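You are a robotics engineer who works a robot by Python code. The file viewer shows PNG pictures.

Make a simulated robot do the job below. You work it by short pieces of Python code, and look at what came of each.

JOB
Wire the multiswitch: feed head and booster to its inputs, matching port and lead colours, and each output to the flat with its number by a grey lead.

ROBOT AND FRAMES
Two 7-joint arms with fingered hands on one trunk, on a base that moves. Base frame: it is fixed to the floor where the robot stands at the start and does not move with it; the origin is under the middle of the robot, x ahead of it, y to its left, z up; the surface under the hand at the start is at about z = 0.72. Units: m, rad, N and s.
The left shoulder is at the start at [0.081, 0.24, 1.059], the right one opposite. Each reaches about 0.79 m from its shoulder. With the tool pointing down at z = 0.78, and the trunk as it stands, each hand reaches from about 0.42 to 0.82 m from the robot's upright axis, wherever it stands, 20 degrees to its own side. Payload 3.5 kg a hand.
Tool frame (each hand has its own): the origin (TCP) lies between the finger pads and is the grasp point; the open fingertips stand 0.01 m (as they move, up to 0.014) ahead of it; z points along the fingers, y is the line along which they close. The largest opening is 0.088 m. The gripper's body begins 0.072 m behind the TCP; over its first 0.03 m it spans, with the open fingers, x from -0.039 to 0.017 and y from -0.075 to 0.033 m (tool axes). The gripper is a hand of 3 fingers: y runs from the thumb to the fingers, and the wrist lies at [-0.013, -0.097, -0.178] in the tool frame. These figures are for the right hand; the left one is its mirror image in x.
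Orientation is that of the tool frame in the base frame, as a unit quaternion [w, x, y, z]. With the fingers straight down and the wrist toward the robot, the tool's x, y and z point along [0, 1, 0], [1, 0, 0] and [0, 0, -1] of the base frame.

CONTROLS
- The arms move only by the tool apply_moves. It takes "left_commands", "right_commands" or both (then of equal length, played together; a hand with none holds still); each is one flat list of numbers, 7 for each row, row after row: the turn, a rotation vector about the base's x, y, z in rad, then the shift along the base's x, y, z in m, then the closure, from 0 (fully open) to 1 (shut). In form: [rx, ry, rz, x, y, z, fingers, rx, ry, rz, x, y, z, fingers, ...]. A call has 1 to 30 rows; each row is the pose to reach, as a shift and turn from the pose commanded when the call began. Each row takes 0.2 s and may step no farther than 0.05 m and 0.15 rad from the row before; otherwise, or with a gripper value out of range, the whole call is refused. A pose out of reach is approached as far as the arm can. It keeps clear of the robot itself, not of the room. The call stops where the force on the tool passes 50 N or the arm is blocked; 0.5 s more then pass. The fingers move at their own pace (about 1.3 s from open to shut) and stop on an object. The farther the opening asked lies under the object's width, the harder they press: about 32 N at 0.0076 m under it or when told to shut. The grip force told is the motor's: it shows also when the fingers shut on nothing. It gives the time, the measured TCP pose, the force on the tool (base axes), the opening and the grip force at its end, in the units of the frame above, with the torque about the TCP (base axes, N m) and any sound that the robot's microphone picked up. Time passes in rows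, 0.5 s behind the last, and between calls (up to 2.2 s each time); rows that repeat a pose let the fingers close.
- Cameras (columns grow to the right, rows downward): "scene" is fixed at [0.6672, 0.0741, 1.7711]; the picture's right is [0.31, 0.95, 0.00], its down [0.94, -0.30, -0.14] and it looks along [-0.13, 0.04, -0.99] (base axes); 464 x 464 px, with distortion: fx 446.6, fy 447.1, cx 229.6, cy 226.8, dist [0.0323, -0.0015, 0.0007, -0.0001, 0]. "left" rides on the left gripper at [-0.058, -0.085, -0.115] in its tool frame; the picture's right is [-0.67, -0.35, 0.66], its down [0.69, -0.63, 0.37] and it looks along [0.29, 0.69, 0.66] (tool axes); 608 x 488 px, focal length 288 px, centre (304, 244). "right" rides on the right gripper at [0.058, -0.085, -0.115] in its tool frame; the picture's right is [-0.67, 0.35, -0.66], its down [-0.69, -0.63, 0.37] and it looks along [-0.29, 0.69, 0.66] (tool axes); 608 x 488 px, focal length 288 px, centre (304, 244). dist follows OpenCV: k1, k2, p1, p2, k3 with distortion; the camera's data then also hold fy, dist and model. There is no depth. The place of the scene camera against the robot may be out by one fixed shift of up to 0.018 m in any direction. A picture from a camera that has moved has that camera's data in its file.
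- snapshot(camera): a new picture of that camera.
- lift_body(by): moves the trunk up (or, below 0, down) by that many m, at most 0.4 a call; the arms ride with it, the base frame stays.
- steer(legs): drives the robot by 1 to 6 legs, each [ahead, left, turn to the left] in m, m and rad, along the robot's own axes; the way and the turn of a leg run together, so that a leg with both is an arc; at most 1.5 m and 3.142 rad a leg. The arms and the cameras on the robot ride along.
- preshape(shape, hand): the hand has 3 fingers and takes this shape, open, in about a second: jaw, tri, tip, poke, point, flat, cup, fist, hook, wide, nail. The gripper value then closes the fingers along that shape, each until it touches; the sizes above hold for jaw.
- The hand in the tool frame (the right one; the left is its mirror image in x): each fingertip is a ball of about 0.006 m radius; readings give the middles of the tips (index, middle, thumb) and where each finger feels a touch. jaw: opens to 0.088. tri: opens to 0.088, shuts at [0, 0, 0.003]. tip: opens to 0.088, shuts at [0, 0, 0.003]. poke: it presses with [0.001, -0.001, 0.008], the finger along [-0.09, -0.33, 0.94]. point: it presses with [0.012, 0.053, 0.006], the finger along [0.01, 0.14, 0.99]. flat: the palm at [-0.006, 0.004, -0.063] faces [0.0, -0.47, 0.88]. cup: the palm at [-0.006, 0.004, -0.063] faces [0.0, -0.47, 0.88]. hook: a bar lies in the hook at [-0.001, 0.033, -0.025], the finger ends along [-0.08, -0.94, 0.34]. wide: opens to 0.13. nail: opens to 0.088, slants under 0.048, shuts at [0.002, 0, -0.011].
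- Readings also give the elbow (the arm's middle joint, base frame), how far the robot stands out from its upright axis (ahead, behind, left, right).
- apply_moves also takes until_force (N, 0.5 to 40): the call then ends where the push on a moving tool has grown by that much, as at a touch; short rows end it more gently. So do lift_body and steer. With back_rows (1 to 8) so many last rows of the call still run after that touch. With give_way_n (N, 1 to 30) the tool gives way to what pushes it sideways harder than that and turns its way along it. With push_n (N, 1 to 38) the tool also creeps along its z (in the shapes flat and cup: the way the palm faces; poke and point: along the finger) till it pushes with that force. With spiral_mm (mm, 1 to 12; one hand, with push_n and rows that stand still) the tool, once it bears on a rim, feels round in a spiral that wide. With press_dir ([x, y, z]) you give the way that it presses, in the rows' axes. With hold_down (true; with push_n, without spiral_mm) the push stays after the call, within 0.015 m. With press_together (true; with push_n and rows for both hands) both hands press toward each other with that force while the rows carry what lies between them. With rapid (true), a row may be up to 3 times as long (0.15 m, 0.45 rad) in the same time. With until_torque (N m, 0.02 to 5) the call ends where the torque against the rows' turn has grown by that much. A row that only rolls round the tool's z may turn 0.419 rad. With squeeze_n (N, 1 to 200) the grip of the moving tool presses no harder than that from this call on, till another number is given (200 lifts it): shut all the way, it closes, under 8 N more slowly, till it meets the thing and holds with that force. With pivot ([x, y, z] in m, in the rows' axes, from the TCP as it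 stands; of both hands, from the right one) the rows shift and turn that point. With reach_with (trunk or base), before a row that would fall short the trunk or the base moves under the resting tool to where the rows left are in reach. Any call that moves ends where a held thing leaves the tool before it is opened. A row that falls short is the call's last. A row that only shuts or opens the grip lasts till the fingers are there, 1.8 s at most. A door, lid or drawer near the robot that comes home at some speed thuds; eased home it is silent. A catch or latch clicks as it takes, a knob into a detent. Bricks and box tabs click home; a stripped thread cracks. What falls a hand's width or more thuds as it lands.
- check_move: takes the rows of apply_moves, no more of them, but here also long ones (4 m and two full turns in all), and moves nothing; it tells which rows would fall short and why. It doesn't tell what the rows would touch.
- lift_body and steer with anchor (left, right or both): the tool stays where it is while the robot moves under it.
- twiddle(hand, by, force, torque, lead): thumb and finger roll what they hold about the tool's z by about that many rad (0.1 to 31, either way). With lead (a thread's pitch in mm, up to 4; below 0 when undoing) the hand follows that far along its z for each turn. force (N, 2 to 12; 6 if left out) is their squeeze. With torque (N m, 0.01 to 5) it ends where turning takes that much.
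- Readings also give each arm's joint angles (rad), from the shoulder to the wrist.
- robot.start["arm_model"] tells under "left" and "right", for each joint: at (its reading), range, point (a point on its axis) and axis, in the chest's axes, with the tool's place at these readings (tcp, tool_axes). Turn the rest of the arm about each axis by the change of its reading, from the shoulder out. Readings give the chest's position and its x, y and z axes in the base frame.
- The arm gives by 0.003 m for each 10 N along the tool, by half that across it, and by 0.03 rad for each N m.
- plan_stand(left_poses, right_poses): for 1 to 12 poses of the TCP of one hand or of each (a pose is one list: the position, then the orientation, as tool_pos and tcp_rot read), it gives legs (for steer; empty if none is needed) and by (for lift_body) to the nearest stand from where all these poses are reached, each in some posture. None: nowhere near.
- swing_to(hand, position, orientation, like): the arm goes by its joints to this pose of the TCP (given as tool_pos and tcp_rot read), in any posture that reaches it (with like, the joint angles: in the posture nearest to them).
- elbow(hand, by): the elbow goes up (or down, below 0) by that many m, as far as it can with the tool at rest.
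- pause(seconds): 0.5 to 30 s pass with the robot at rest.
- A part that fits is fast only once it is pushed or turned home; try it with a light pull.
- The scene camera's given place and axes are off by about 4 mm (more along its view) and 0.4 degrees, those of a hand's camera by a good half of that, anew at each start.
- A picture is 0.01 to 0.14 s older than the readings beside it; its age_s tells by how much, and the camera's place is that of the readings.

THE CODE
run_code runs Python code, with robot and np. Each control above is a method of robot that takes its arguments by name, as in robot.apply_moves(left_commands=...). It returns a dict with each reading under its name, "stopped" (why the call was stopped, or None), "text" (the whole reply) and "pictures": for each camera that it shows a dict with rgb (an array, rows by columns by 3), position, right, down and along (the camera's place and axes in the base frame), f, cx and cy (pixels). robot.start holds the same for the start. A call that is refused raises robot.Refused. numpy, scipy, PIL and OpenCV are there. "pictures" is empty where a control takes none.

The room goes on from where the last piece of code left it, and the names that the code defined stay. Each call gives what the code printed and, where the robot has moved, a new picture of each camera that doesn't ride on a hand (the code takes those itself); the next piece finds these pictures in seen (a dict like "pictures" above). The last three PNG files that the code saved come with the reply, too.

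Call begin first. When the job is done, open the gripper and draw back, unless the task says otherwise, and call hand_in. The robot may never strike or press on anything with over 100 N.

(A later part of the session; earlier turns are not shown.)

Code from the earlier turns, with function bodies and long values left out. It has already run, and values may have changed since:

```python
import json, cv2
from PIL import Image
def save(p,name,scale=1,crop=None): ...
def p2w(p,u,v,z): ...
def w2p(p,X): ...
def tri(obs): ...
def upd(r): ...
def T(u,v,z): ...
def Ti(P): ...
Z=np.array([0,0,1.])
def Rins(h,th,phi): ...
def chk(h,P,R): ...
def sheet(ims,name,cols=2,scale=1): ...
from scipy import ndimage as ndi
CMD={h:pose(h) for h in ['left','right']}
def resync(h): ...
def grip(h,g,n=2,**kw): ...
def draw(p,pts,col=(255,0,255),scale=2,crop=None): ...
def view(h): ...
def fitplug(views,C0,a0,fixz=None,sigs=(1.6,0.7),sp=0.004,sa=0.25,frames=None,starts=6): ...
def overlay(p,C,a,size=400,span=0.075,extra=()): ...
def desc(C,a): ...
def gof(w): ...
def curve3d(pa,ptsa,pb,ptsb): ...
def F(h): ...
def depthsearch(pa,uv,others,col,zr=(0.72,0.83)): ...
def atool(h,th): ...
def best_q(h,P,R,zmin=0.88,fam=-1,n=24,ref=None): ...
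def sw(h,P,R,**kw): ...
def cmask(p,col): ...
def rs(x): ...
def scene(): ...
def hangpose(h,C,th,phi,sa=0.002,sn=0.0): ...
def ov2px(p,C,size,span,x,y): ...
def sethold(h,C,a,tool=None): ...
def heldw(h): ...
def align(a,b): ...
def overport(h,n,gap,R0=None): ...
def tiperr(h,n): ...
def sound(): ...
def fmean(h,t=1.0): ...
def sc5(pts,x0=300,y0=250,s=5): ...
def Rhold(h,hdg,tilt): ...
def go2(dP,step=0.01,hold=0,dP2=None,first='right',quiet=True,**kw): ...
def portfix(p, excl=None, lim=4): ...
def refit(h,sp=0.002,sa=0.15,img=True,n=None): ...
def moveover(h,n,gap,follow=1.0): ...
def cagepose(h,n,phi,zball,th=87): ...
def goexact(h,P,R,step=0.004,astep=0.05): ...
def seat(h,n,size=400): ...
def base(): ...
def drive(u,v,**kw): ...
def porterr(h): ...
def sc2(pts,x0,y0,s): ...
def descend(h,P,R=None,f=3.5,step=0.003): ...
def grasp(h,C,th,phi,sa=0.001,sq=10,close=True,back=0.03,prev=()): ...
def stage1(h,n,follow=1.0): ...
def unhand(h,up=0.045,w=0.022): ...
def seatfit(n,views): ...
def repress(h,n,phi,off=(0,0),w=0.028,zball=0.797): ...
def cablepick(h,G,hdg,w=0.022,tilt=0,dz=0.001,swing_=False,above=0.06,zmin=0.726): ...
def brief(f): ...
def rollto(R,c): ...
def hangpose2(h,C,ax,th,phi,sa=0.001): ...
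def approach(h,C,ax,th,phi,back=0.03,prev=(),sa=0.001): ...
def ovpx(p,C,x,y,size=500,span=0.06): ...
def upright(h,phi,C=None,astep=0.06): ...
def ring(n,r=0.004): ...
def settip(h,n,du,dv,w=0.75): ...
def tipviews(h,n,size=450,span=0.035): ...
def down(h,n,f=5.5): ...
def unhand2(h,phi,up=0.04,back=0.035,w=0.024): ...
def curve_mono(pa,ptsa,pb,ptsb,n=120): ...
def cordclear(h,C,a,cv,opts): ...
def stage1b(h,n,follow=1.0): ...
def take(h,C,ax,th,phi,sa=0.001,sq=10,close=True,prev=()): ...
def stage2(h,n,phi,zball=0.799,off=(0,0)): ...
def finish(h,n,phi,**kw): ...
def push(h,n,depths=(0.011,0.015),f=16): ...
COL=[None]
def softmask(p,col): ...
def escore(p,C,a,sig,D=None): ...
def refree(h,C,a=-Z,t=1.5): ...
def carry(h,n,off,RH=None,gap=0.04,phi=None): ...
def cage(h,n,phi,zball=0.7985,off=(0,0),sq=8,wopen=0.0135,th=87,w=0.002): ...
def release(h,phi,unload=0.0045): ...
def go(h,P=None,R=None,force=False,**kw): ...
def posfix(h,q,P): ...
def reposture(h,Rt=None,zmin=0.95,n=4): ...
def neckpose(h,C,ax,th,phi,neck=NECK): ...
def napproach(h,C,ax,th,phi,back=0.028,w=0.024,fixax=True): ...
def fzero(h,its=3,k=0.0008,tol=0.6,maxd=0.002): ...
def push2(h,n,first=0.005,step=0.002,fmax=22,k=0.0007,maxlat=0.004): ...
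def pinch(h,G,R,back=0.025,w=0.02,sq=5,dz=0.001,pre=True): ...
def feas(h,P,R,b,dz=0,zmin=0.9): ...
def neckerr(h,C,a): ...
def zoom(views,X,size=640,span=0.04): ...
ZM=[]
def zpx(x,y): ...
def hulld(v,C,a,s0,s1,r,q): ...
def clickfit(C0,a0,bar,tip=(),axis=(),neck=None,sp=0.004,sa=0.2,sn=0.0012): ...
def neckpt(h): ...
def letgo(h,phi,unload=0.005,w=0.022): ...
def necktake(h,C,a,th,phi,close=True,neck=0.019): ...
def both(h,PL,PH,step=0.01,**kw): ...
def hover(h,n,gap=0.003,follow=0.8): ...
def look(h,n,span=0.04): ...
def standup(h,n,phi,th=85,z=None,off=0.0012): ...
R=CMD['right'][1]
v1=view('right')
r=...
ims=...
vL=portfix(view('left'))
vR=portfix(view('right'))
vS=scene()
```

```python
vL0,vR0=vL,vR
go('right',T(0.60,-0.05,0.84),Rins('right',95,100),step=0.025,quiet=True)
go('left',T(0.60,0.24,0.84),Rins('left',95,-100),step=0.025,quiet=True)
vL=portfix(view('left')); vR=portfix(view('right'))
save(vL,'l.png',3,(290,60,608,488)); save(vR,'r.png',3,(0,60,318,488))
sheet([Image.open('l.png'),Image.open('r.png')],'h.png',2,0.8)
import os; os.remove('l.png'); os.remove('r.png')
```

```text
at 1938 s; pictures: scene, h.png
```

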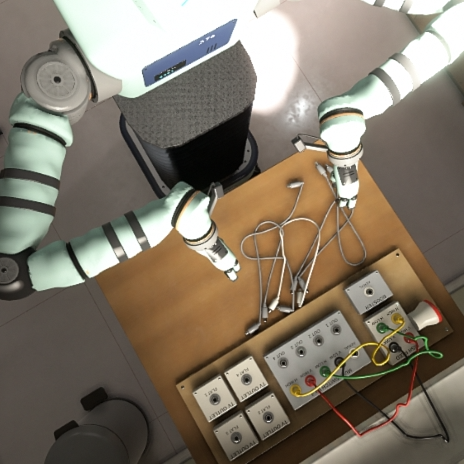

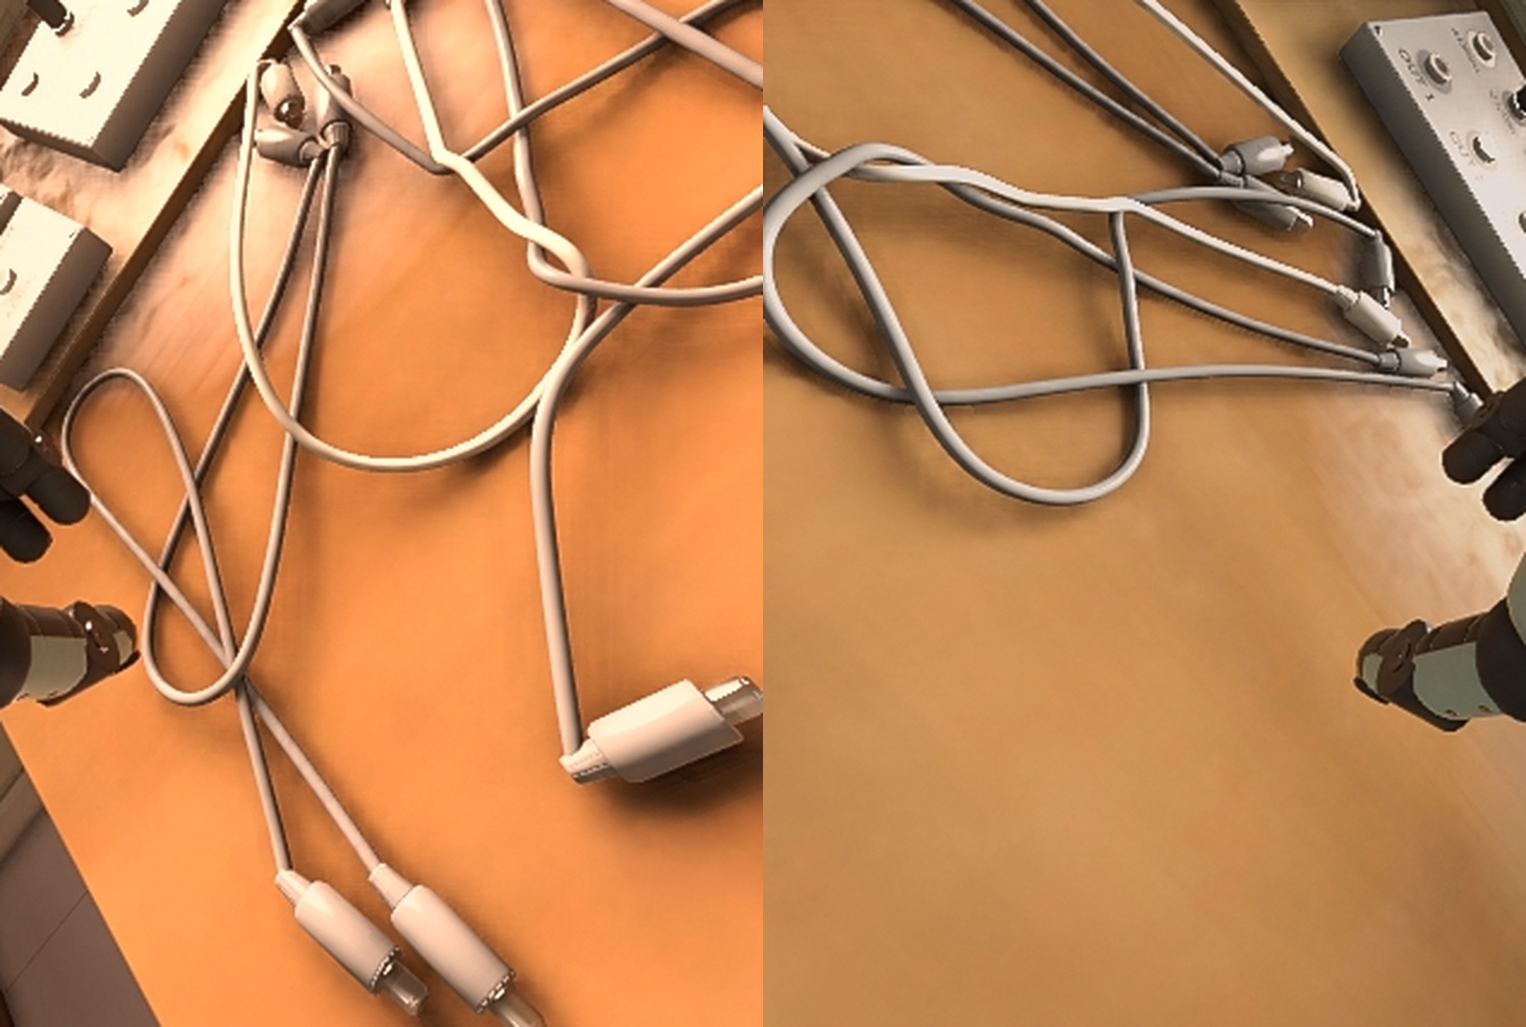

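```python
def hp(pts,k):
    # points in h.png -> pixel coords
    x0=(290,0)[k]; return sc2([((x-763*k)/0.8,y/0.8) for x,y in pts],x0,60,3)
WL=hp([(255,68),(245,150),(236,240),(238,310),(255,375),(290,425),(330,452),(390,465),(450,458),(505,432),(545,395)],0)
WL0=sc2([(1088,150),(1092,230),(1100,320),(1110,400),(1128,480),(1160,560),(1210,625)],0,0,2)
out=curve_mono(vL,WL[:7],vL0,WL0)
def cmaskW(p):
    hsv=cv2.cvtColor(p['rgb'],cv2.COLOR_RGB2HSV).astype(int); return (hsv[...,1]<95)&(hsv[...,2]>170)
cv=[]
for uv in WL:
    zs=np.arange(0.72,0.79,0.0005); X=np.array([p2w(vL,*uv,z) for z in zs]); q=w2p(vS,X)
    val=ndi.map_coordinates(cv2.GaussianBlur(vS['rgb'][...,2].astype(np.float32),(0,0),0.6),[q[:,1],q[:,0]],order=1); k=val.argmax(); cv.append(X[k]); print(np.round(uv),Ti(X[k]),round(float(val[k])))
sheet([draw(vS,cv,scale=5,crop=(230,180,370,340)),draw(vR0,cv,scale=2,crop=(0,60,304,400))],'r.png',2)
```

```text
0 [0.7644 0.0674 0.7424] s 0.000 e 2.6
1 [0.7324 0.1037 0.7493] s 0.049 e 0.4
2 [0.699  0.1391 0.7574] s 0.098 e 1.0
3 [0.676  0.1613 0.7593] s 0.130 e 0.3
4 [0.6568 0.1768 0.7545] s 0.155 e 0.8
5 [0.6413 0.1844 0.7433] s 0.176 e 0.3
6 [0.6382 0.1844 0.718 ] s 0.201 e 0.6
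[396.  88.] [0.7667 0.0658 0.741 ] 187
[392. 122.] [0.7292 0.1049 0.752 ] 181
[388. 160.] [0.6977 0.1396 0.7585] 178
[389. 189.] [0.6768 0.1612 0.7585] 173
[396. 216.] [0.6603 0.1768 0.75  ] 154
[410. 237.] [0.6568 0.1842 0.72  ] 138
[427. 248.] [0.6246 0.1844 0.7415] 152
[452. 253.] [0.6107 0.1775 0.733 ] 175
[477. 250.] [0.6004 0.1662 0.7275] 161
[500. 240.] [0.5958 0.1512 0.721 ] 168
[517. 224.] [0.5935 0.1371 0.722 ] 178
at 1938 s; pictures: r.png
```

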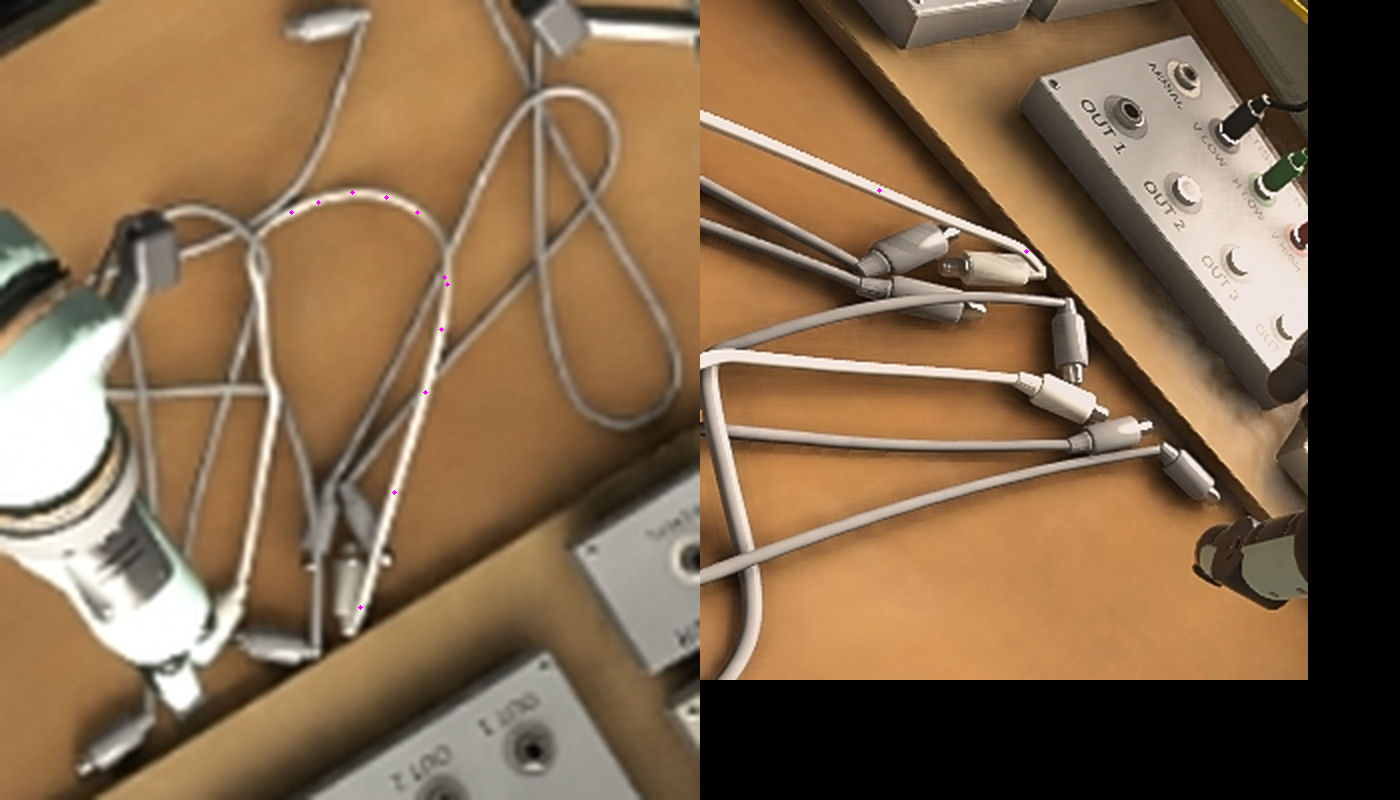

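```python
go('left',T(0.66,0.38,0.92),Rins('left',75,-105),step=0.03,quiet=True)
G=T(0.6575,0.1765,0.7545); R=Rins('right',100,146)
go('right',T(0.62,0.05,0.86),Rins('right',95,125),step=0.03,quiet=True)
go('right',G-0.05*R[:,2],R,g=gof(0.02),step=0.03,quiet=True,hold=2)
v1=view('right'); v2=view('left')
sheet([draw(v,[out[2],out[3],G,out[5]],scale=1) for v in (v1,v2)],'r.png',2)
```

```text
at 1947 s; pictures: scene, r.png
```

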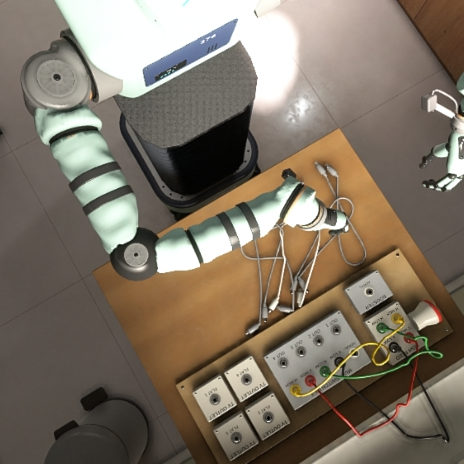

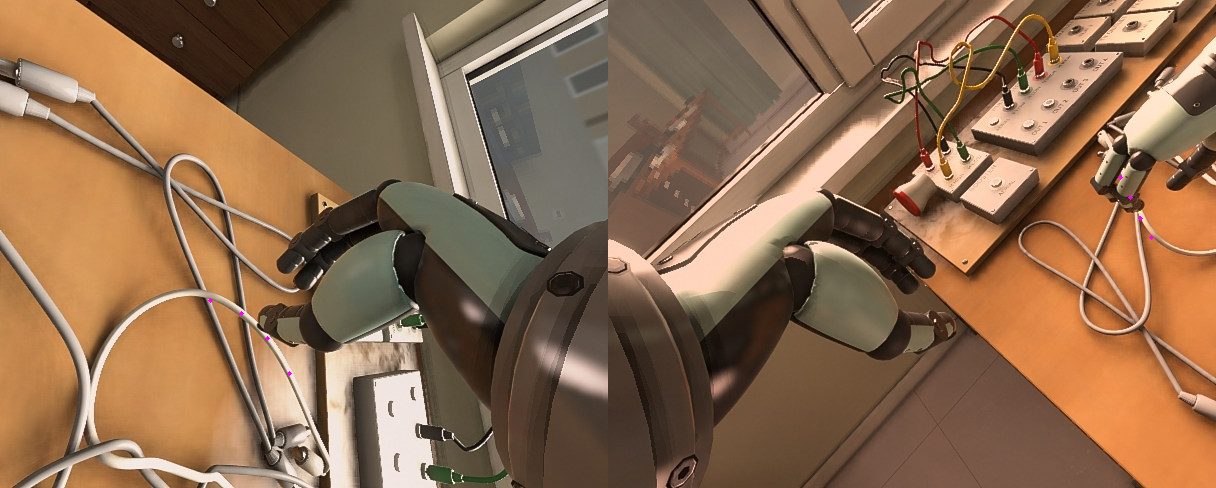

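```python
v0=pinch('right',G,R,dz=0.002,pre=False); v1=view('right')
r=go('right',CMD['right'][0]+0.05*Z,step=0.006,until_force=3)
go('left',T(0.60,0.36,0.88),Rins('left',80,-120),step=0.03,quiet=True)
v2=view('right'); v3=view('left')
sheet([overlay(v0,G,None,488,0.09,[G]),overlay(v1,G,None,488,0.09,[G]),v2,v3],'r.png',2)
```

```text
right T [0.6562 0.1764 0.7561] F [-0.3  1.  -0.3] w 0.0 gf 5.0 q [ 1.53  0.46 -1.37  1.57  1.12 -1.11  0.9 ] el [ 0.52 -0.17  0.98] stop None
None [[0.0078, 0.0035, 0.0035], [-0.0073, 0.0034, 0.0054], [0.0004, -0.0081, 0.0037]]
right T [0.6567 0.1756 0.8062] F [0.6 0.2 0. ] w 0.0 gf 5.0 q [ 1.61  0.5  -1.32  1.63  1.24 -1.19  0.91] el [ 0.53 -0.18  1.01] stop None
at 1955 s; pictures: scene, r.png
```

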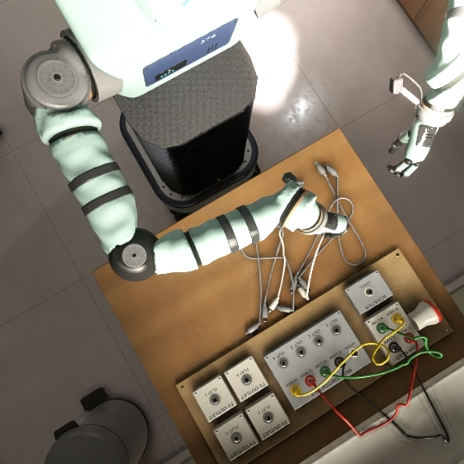

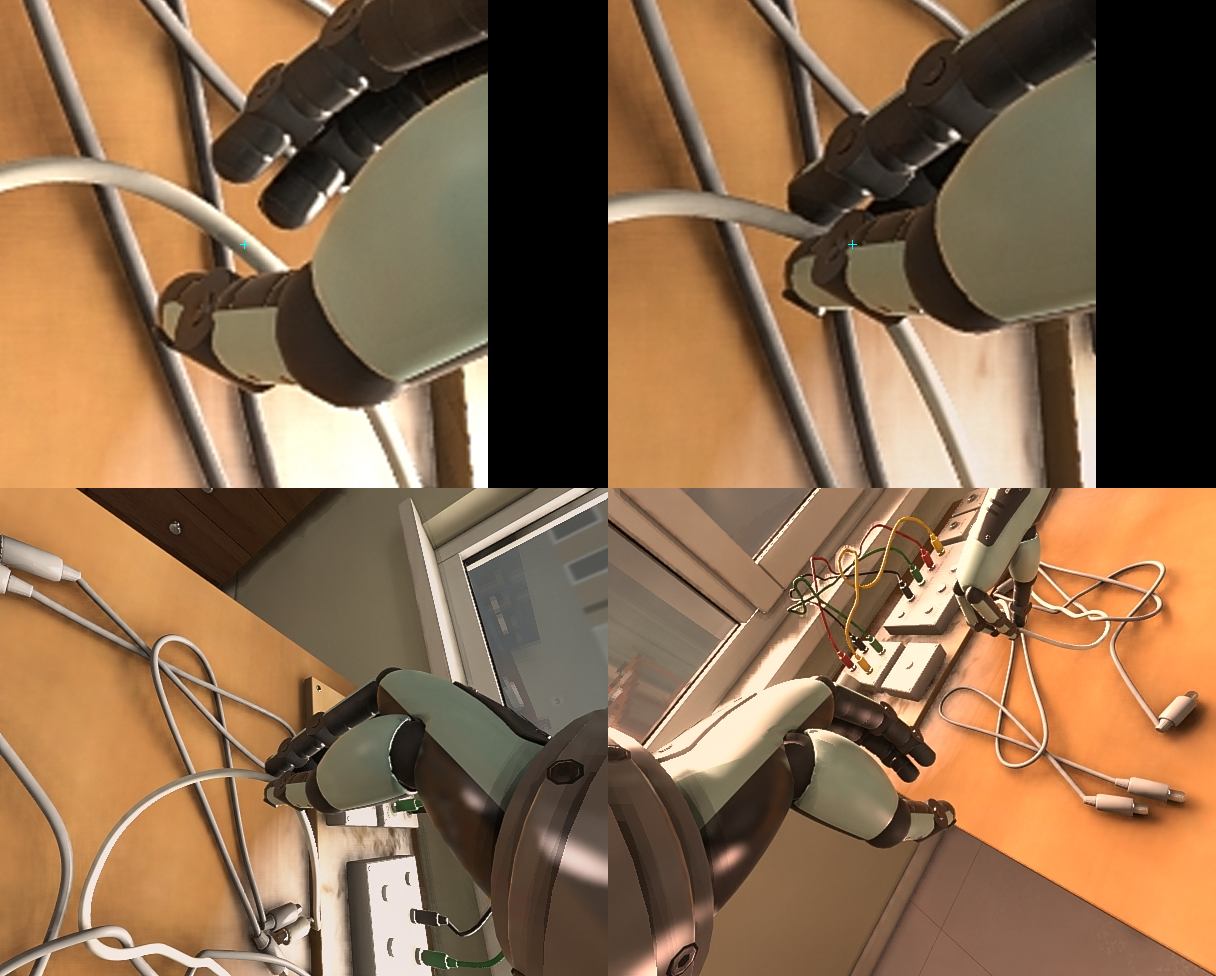

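```python
r=go('right',T(0.655,0.165,0.87),Rins('right',92,140),step=0.006,until_force=3)
v2=view('right'); v3=view('left')
sheet([v2,v3],'r.png',2)
```

```text
right T [0.6556 0.166  0.8691] F [0.1 0.4 0.3] w 0.0 gf 5.1 q [ 1.69  0.58 -1.24  1.67  1.46 -1.26  1.  ] el [ 0.53 -0.19  1.05] stop None
at 1958 s; pictures: scene, r.png
```

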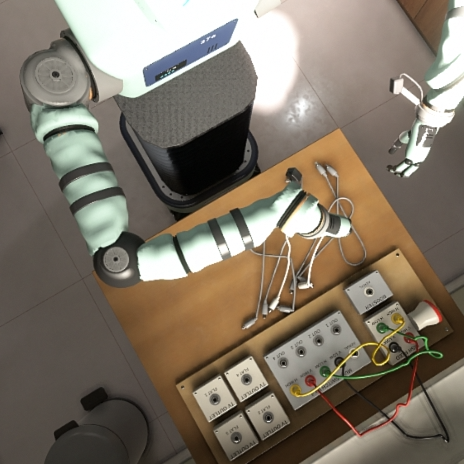

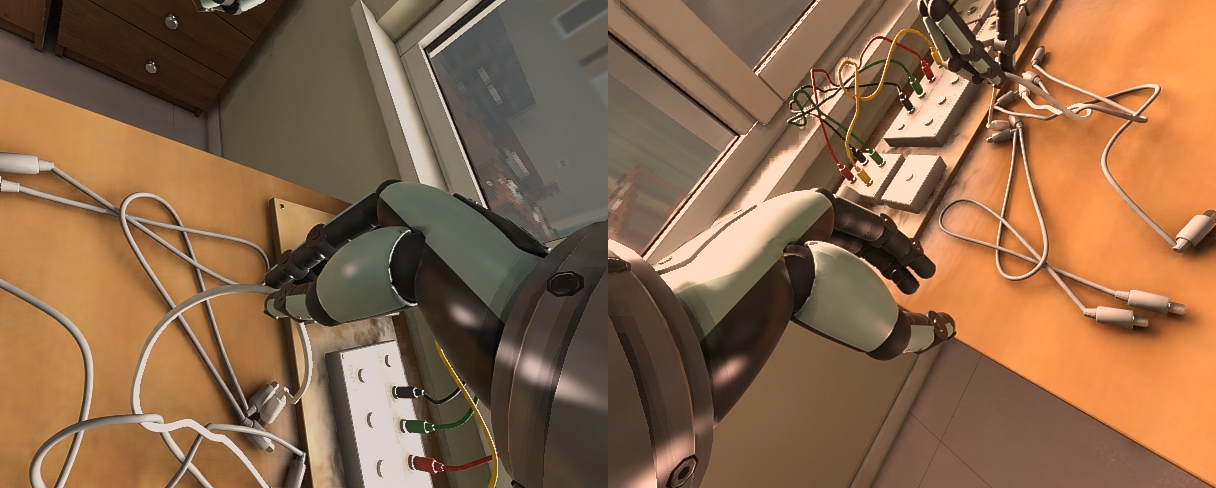

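```python
r=go('right',T(0.68,0.14,0.95),Rins('right',90,135),step=0.006,until_force=3)
go('left',T(0.62,0.34,0.88),Rins('left',55,-115),step=0.03,quiet=True)
v2=view('right'); v3=view('left')
sheet([v2,v3],'r.png',2)
```

```text
right T [0.6784 0.1408 0.9505] F [-0.  -0.1 -0.2] w 0.0 gf 5.0 q [ 1.81  0.67 -1.17  1.62  1.68 -1.35  1.  ] el [ 0.52 -0.21  1.1 ] stop None
at 1967 s; pictures: scene, r.png
```

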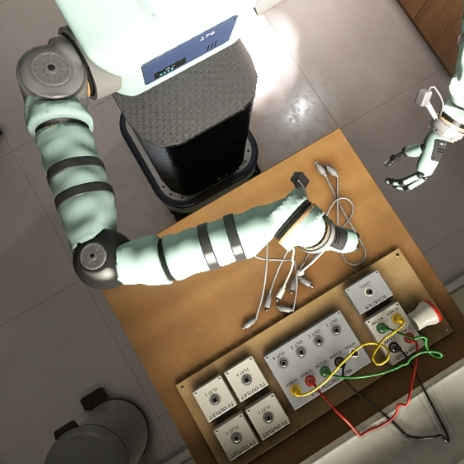

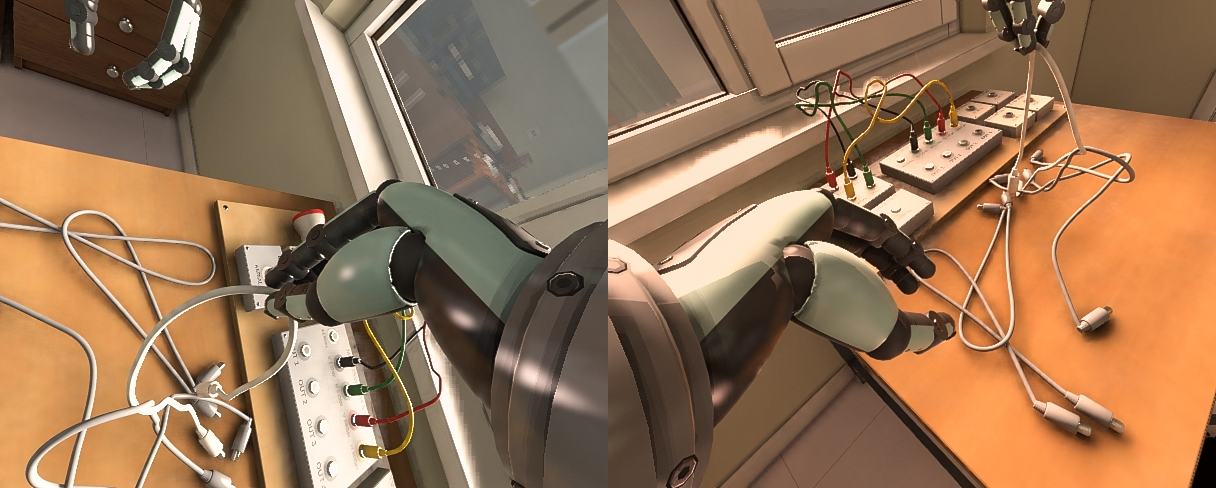

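```python
r=go('right',T(0.68,0.11,1.02),Rins('right',90,135),step=0.006,until_force=3)
go('left',T(0.64,0.28,0.89),Rins('left',50,-115),step=0.03,quiet=True)
v2=view('right'); v3=view('left')
sheet([v2,v3],'r.png',2)
```

```text
right T [0.6799 0.1119 1.0203] F [ 0.3  0.3 -0.5] w 0.0 gf 5.0 q [ 1.89  0.77 -1.11  1.62  1.86 -1.44  0.95] el [ 0.51 -0.23  1.14] stop None
at 1973 s; pictures: scene, r.png
```

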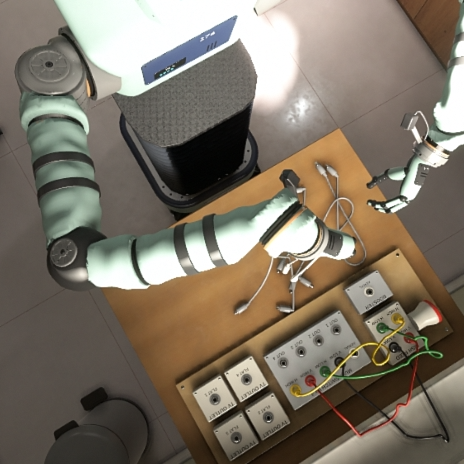

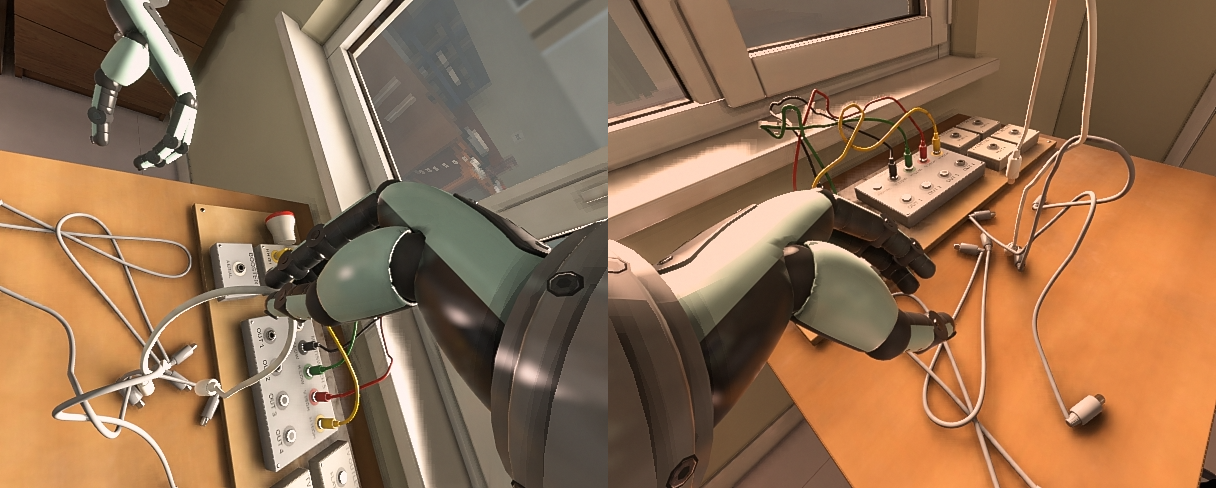

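```python
a_=Image.fromarray(v3['rgb']).crop((370,90,560,300)).resize((760,840),Image.LANCZOS)
b_=Image.fromarray(v2['rgb']).crop((40,290,230,488)).resize((760,792),Image.LANCZOS)
sheet([a_,b_],'r.png',2)
X,r=tri([(v3,1083-608,141),(v2,150,376)]); print(Ti(X),r)
```

```text
[0.6412 0.0873 0.9024] [[-1.9, -0.9], [-2.7, 1.0]]
at 1973 s; pictures: r.png
```

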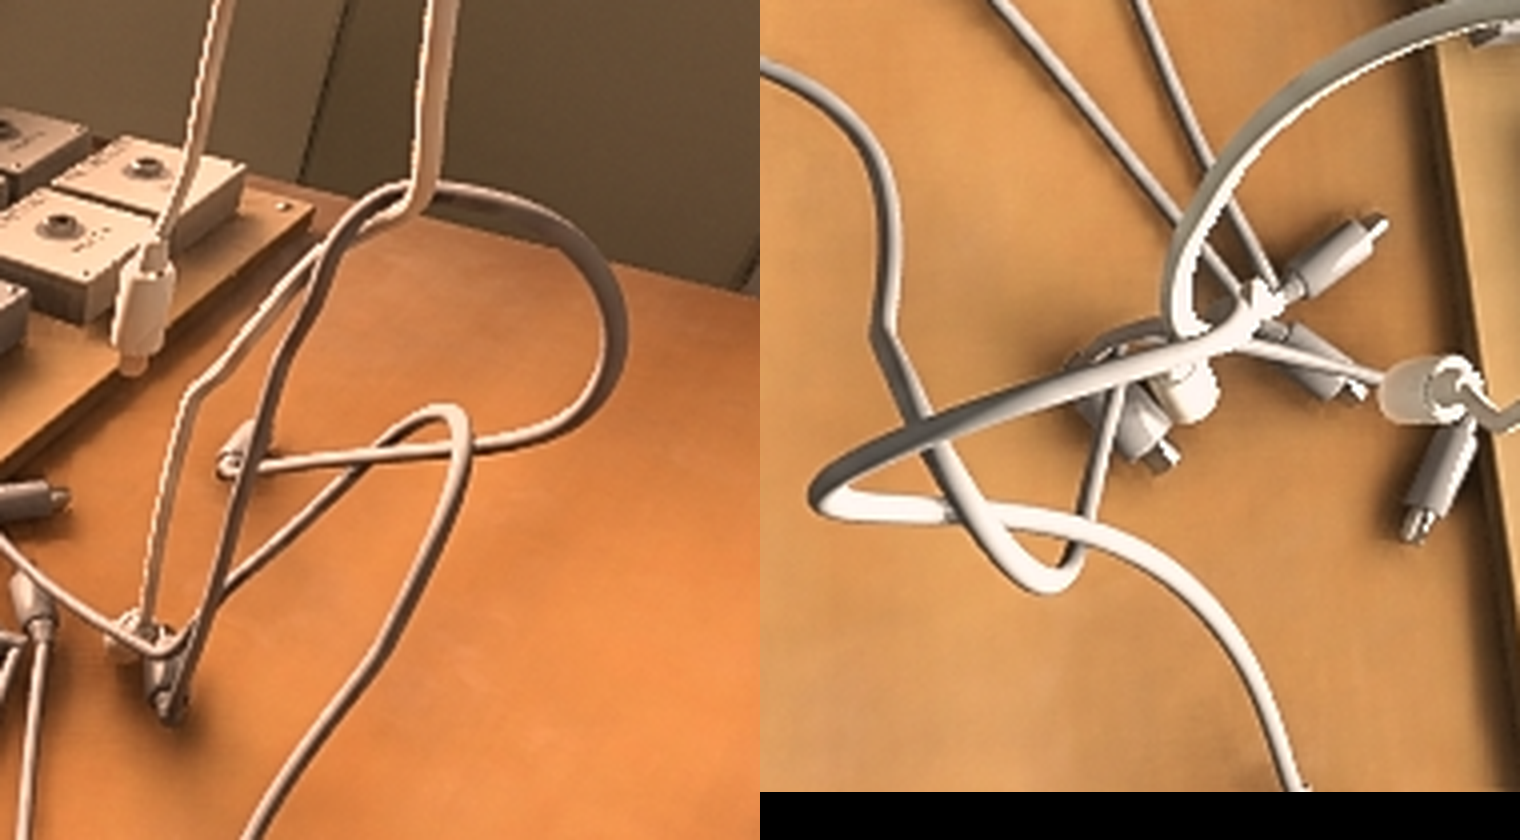

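```python
pa=sc2([(400,190),(450,189),(500,200),(560,230),(605,285),(617,340),(595,405),(540,437),(470,447)],370,90,4)
pb=sc2([(x-760,y) for x,y in [(1262,300),(1240,330),(1190,352),(1100,378),(1000,408),(900,443),(835,480),(820,500),(870,507),(950,510),(1030,517)]],40,290,4)
bow=curve_mono(v3,pa,v2,pb)
pa=sc2([(360,210),(320,270),(280,350),(250,450),(228,550),(200,650)],370,90,4)
print([Ti(p2w(v3,*p,z)) for p,z in zip(pa[-1:],[0.745])])
```

```text
0 [0.6444 0.0876 0.9042] s 0.000 e 0.0
1 [0.6354 0.0869 0.9063] s 0.009 e 0.9
2 [0.6264 0.0866 0.9064] s 0.018 e 0.3
3 [0.6147 0.086  0.9032] s 0.030 e 0.1
4 [0.6041 0.0847 0.8946] s 0.044 e 1.1
5 [0.5982 0.0823 0.8835] s 0.057 e 0.7
6 [0.5965 0.08   0.8677] s 0.073 e 0.2
7 [0.6035 0.0742 0.8534] s 0.090 e 0.4
8 [0.6163 0.0689 0.842 ] s 0.108 e 0.4
[array([0.6621, 0.0719, 0.745 ])]
at 1973 s; pictures: none, as the robot has not moved
```

```python
G=T(0.5975,0.0815,0.879); R=Rins('left',36,-100)
print(chk('left',G-0.04*R[:,2],R)); 
go('left',G-0.04*R[:,2],R,g=gof(0.022),step=0.02,hold=2)
v2=view('right'); v3=view('left')
sheet([draw(v,bow,scale=1) for v in (v2,v3)],'r.png',2)
```

```text
every row is in reach
left T [0.6028 0.1141 0.901 ] F [1.2 0.4 0.5] w 0.0197 gf 0.1 q [ 1.29  1.2  -1.18  2.2   0.9  -0.53  2.  ] el [0.43 0.54 1.04] stop None
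at 1977 s; pictures: scene, r.png
```

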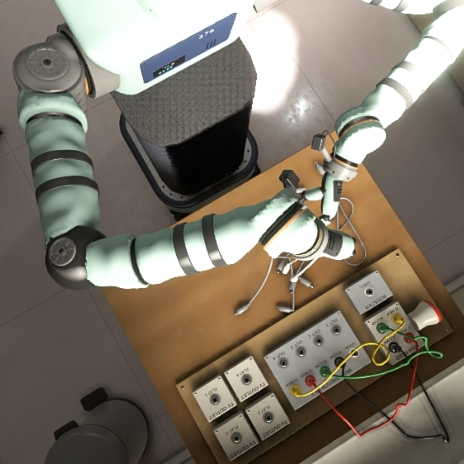

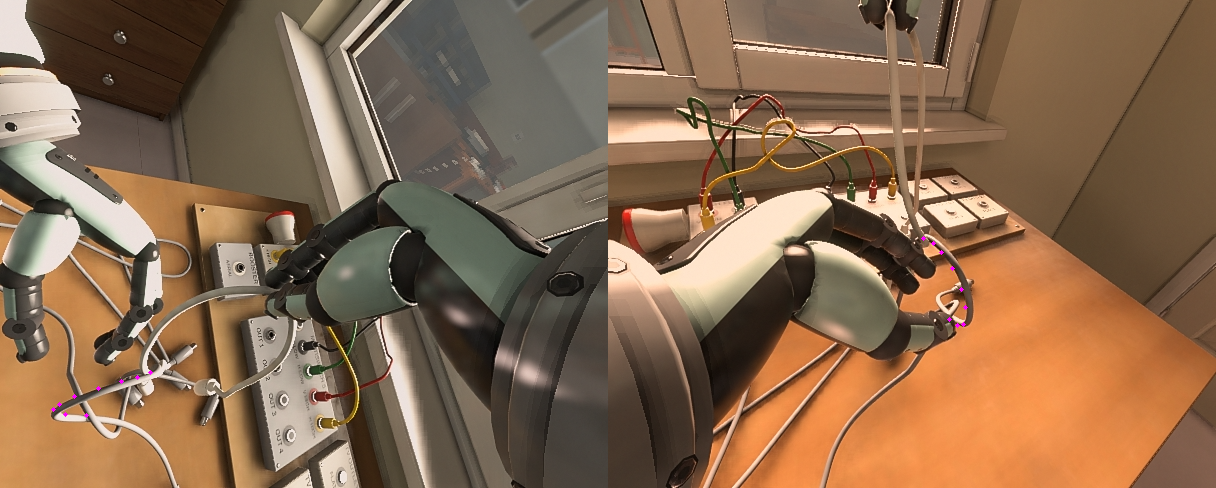

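```python
G=T(0.597,0.079,0.879)
v0=pinch('left',G,R,w=0.022,dz=0.0,pre=False)
v2=view('right'); v3=view('left')
sheet([overlay(v0,G,None,400,0.1),overlay(v3,G,None,400,0.1),overlay(v2,G,None,400,0.14)],'r.png',3)
```

```text
left T [0.5966 0.0786 0.88  ] F [-0.1  0.1 -0.3] w 0.0 gf 5.2 q [ 1.26  1.07 -1.17  2.19  0.78 -0.65  2.12] el [0.44 0.52 1.  ] stop None
None [[-0.0088, 0.0035, 0.0034], [0.0071, 0.0, 0.0031], [-0.0002, -0.0053, 0.0042]]
at 1981 s; pictures: scene, r.png
```

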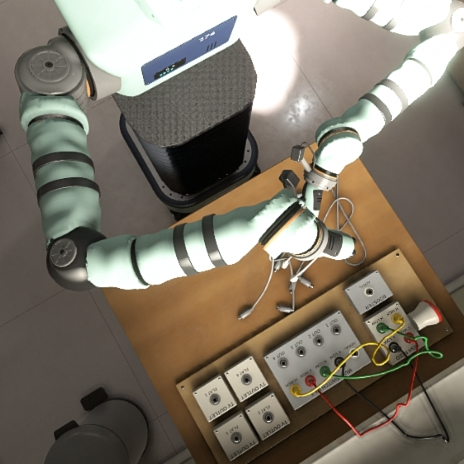

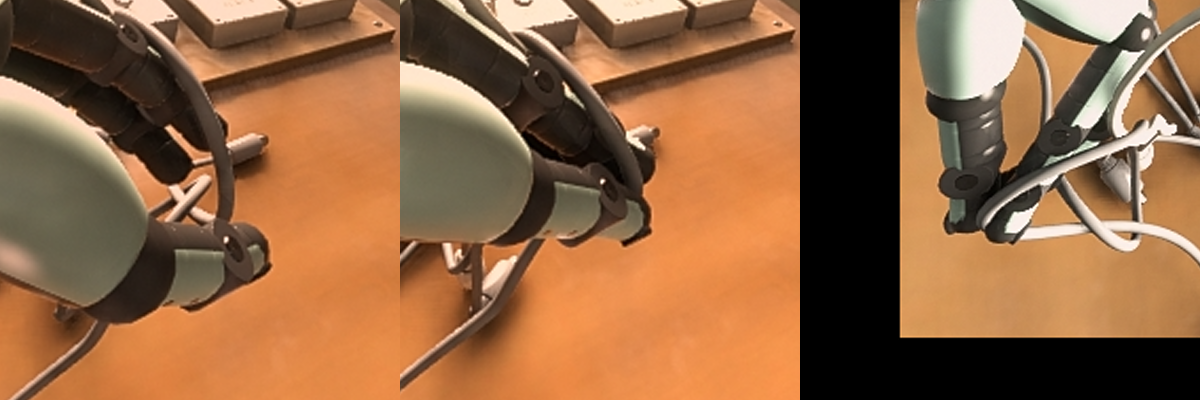

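```python
r=go2(T(0.0,-0.02,0.05),step=0.005,dP2=T(-0.005,0.0,-0.035),first='right',until_force=3)
print(F('left'),F('right'))
v2=view('right'); v3=view('left')
sheet([v2,v3],'r.png',2)
```

```text
[ 0.6  0.5 -0.4] [ 0.5 -0.1 -0.5]
at 1985 s; pictures: scene, r.png
```

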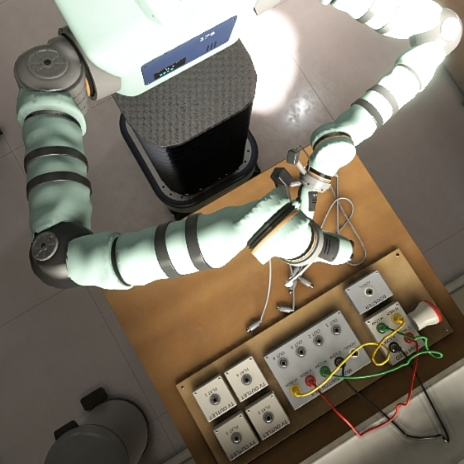

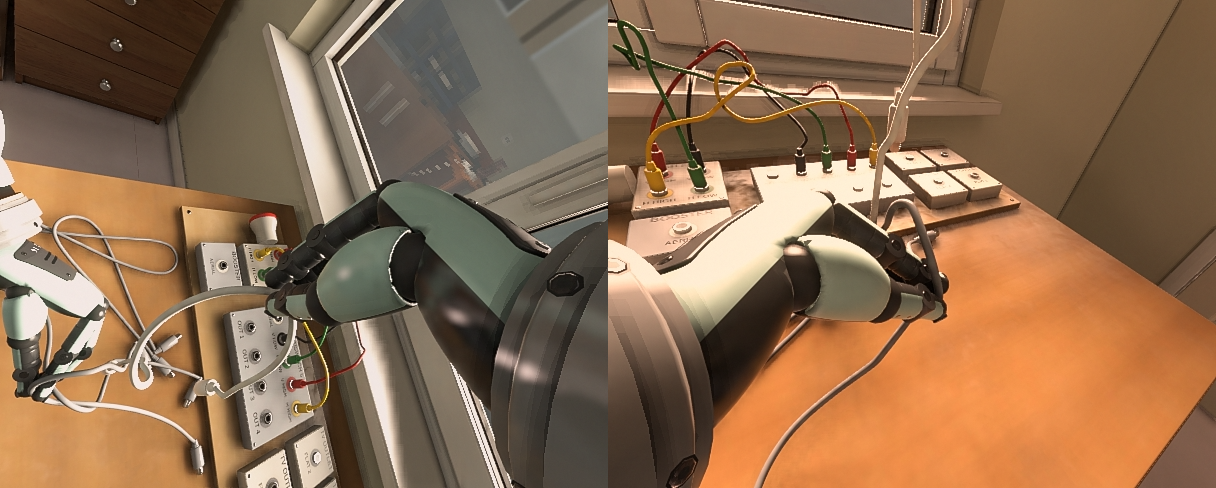

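```python
r=go('right',T(0.70,0.09,1.13),step=0.006,until_force=2.5)
r=go('right',T(0.74,0.07,1.19),Rins('right',85,120),step=0.008,until_force=2.5)
v2=view('right'); v3=view('left')
sheet([v2,v3],'r.png',2)
```

```text
right T [0.7008 0.0885 1.1303] F [0.4 0.5 0.2] w 0.0 gf 4.7 q [ 2.08  0.76 -1.05  1.33  2.12 -1.64  0.81] el [ 0.5  -0.21  1.19] stop None
right T [0.7388 0.0707 1.1895] F [ 0.6  0.8 -0.6] w 0.0 gf 4.5 q [ 2.22  0.68 -1.09  0.98  2.18 -1.75  0.91] el [ 0.49 -0.18  1.22] stop None
at 1995 s; pictures: scene, r.png
```

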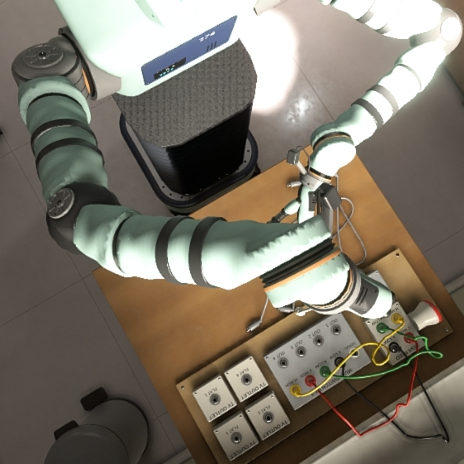

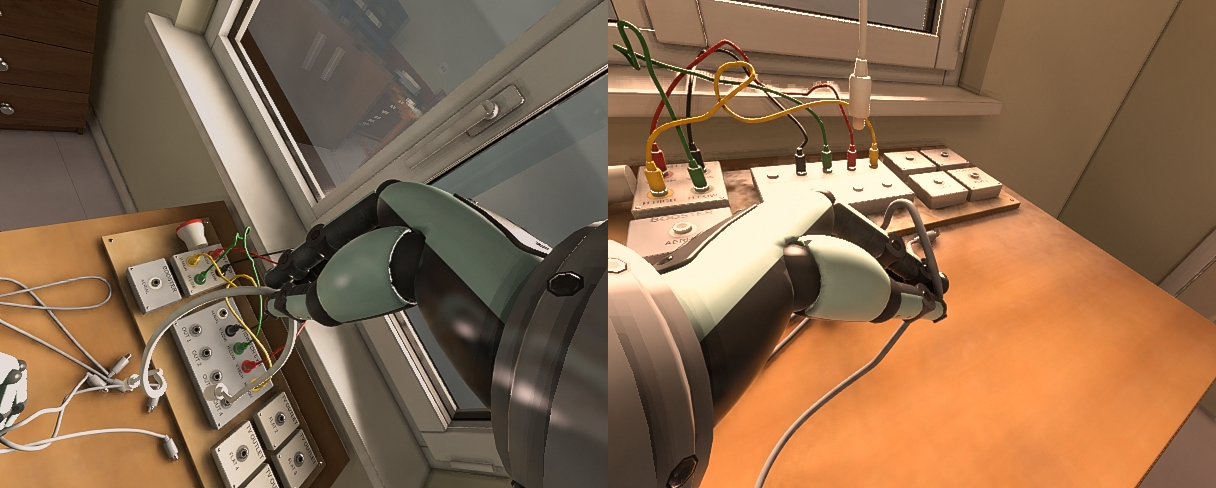

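```python
r=go('left',T(0.555,0.075,0.785),Rins('left',48,-100),step=0.008,until_force=3)
grip('left',gof(0.04),n=4); v1=view('left')
R=CMD['left'][1]
r=go('left',CMD['left'][0]-0.05*R[:,2],step=0.005,until_force=2.5)
v2=view('right'); v3=view('left')
sheet([v1,v3],'r.png',2)
```

```text
left T [0.5553 0.0746 0.7856] F [ 0.6 -0.4  0.4] w 0.0 gf 4.9 q [ 1.1   0.92 -1.24  2.22  0.6  -0.93  2.15] el [0.44 0.5  0.95] stop None
left T [0.5604 0.1068 0.8215] F [0.1 0.5 0.3] w 0.04 gf 0.1 q [ 1.17  1.09 -1.23  2.3   0.7  -0.86  2.13] el [0.43 0.53 0.98] stop None
at 2006 s; pictures: scene, r.png
```

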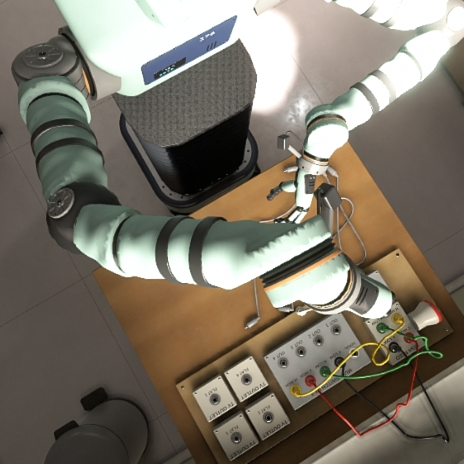

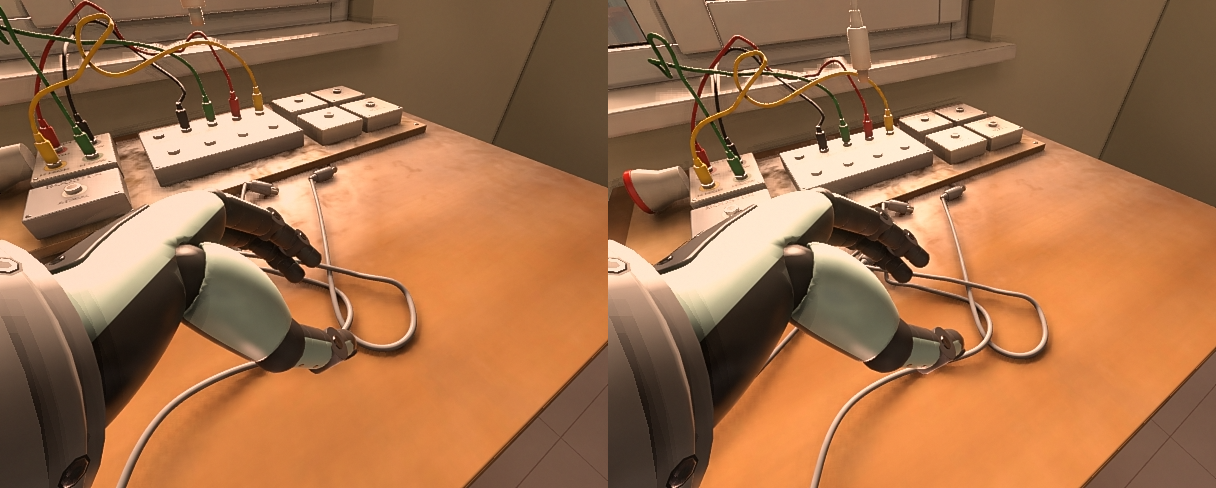

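```python
go('left',T(0.62,0.20,0.90),Rins('left',60,-90),step=0.025,quiet=True)
go('right',T(0.75,0.06,1.155),step=0.006,quiet=True)
go('left',T(0.71,0.135,0.90),Rins('left',70,-80),g=gof(0.024),step=0.02,quiet=True)
upd(robot.pause(seconds=3))
vL=portfix(view('left')); vR=portfix(view('right')); sheet([vL,vR],'r.png',2)
```

```text
at 2017 s; pictures: scene, r.png
```

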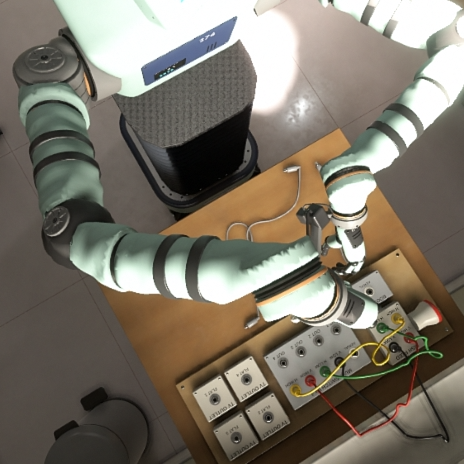

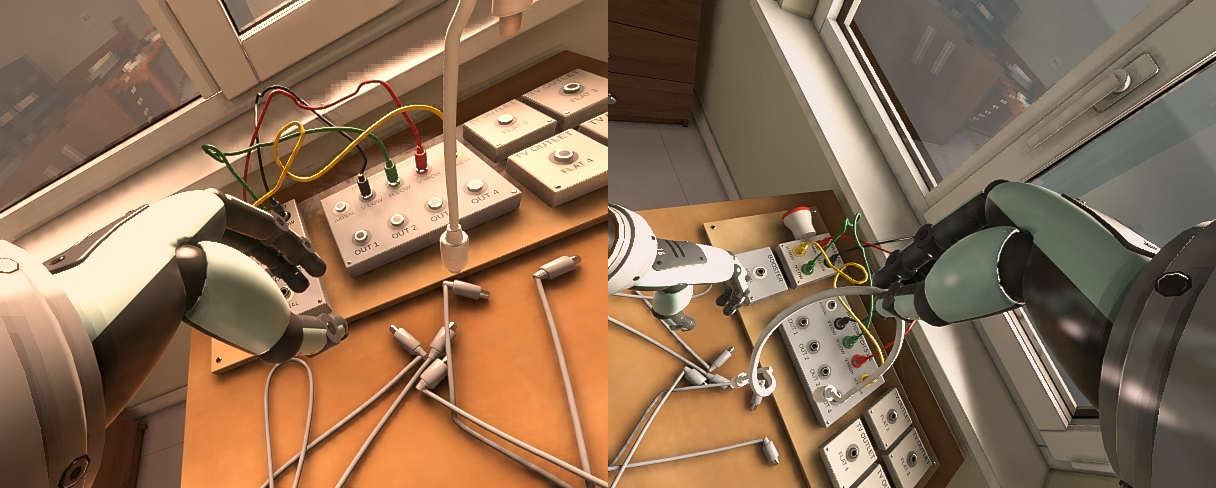

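```python
COL[0]=None
X,r=tri([(vR,132,381),(vL,455,251)]); print(Ti(X),r)
P,R,d=neckpose('left',X,-Z,73,-78)
go('left',P-0.045*d,R,g=gof(0.024),step=0.02,quiet=True)
upd(robot.pause(seconds=2))
vL2=portfix(view('left')); vR=portfix(view('right')); print(vL2.get('nfix'),vR.get('nfix'))
C,a,sc=fitplug([vL,vL2,vR],X,-Z,starts=6,sp=0.004,sa=0.12); print(desc(C,a),sc)
sheet([overlay(v,C,a,400,0.06) for v in (vL,vL2,vR)],'r.png',3); ZM[:]=[(v,C.copy(),400,0.06) for v in (vL,vL2,vR)]
```

```text
[0.721  0.055  0.8731] [[0.1, -0.3], [0.8, 0.1]]
2 6
C [0.7215 0.056  0.8726] head 130.6 pitch -88.1 6.225485146503547
at 2020 s; pictures: scene, r.png
```

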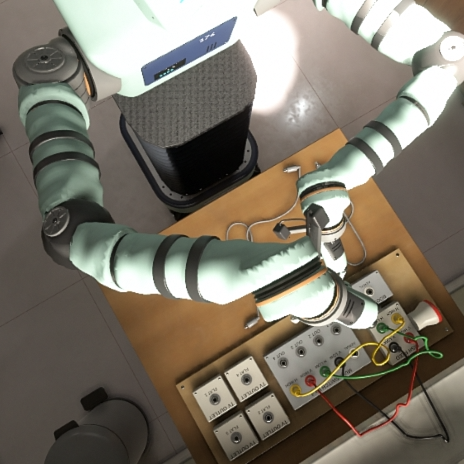

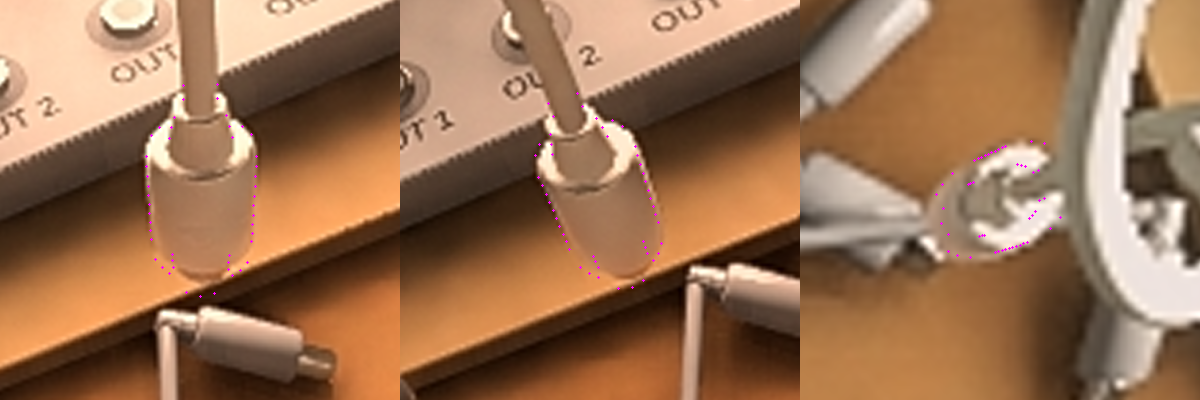

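```python
necktake('left',C,-Z,73,-78)
```

```text
moved [ 0.8 -0.3  1.2] neck err (tool) [-1.6  0.7 -2.3] 5.9
0.0042 7.2 [[-0.0044, 0.0038, 0.0033], [0.0044, 0.0031, 0.0069], [-0.0005, -0.001, 0.0031]] [[-0.0067, 0.007, 0.0028], [0.0075, 0.006, 0.003], [-0.0002, -0.0049, 0.0014]]
at 2028 s; pictures: scene, r.png
```

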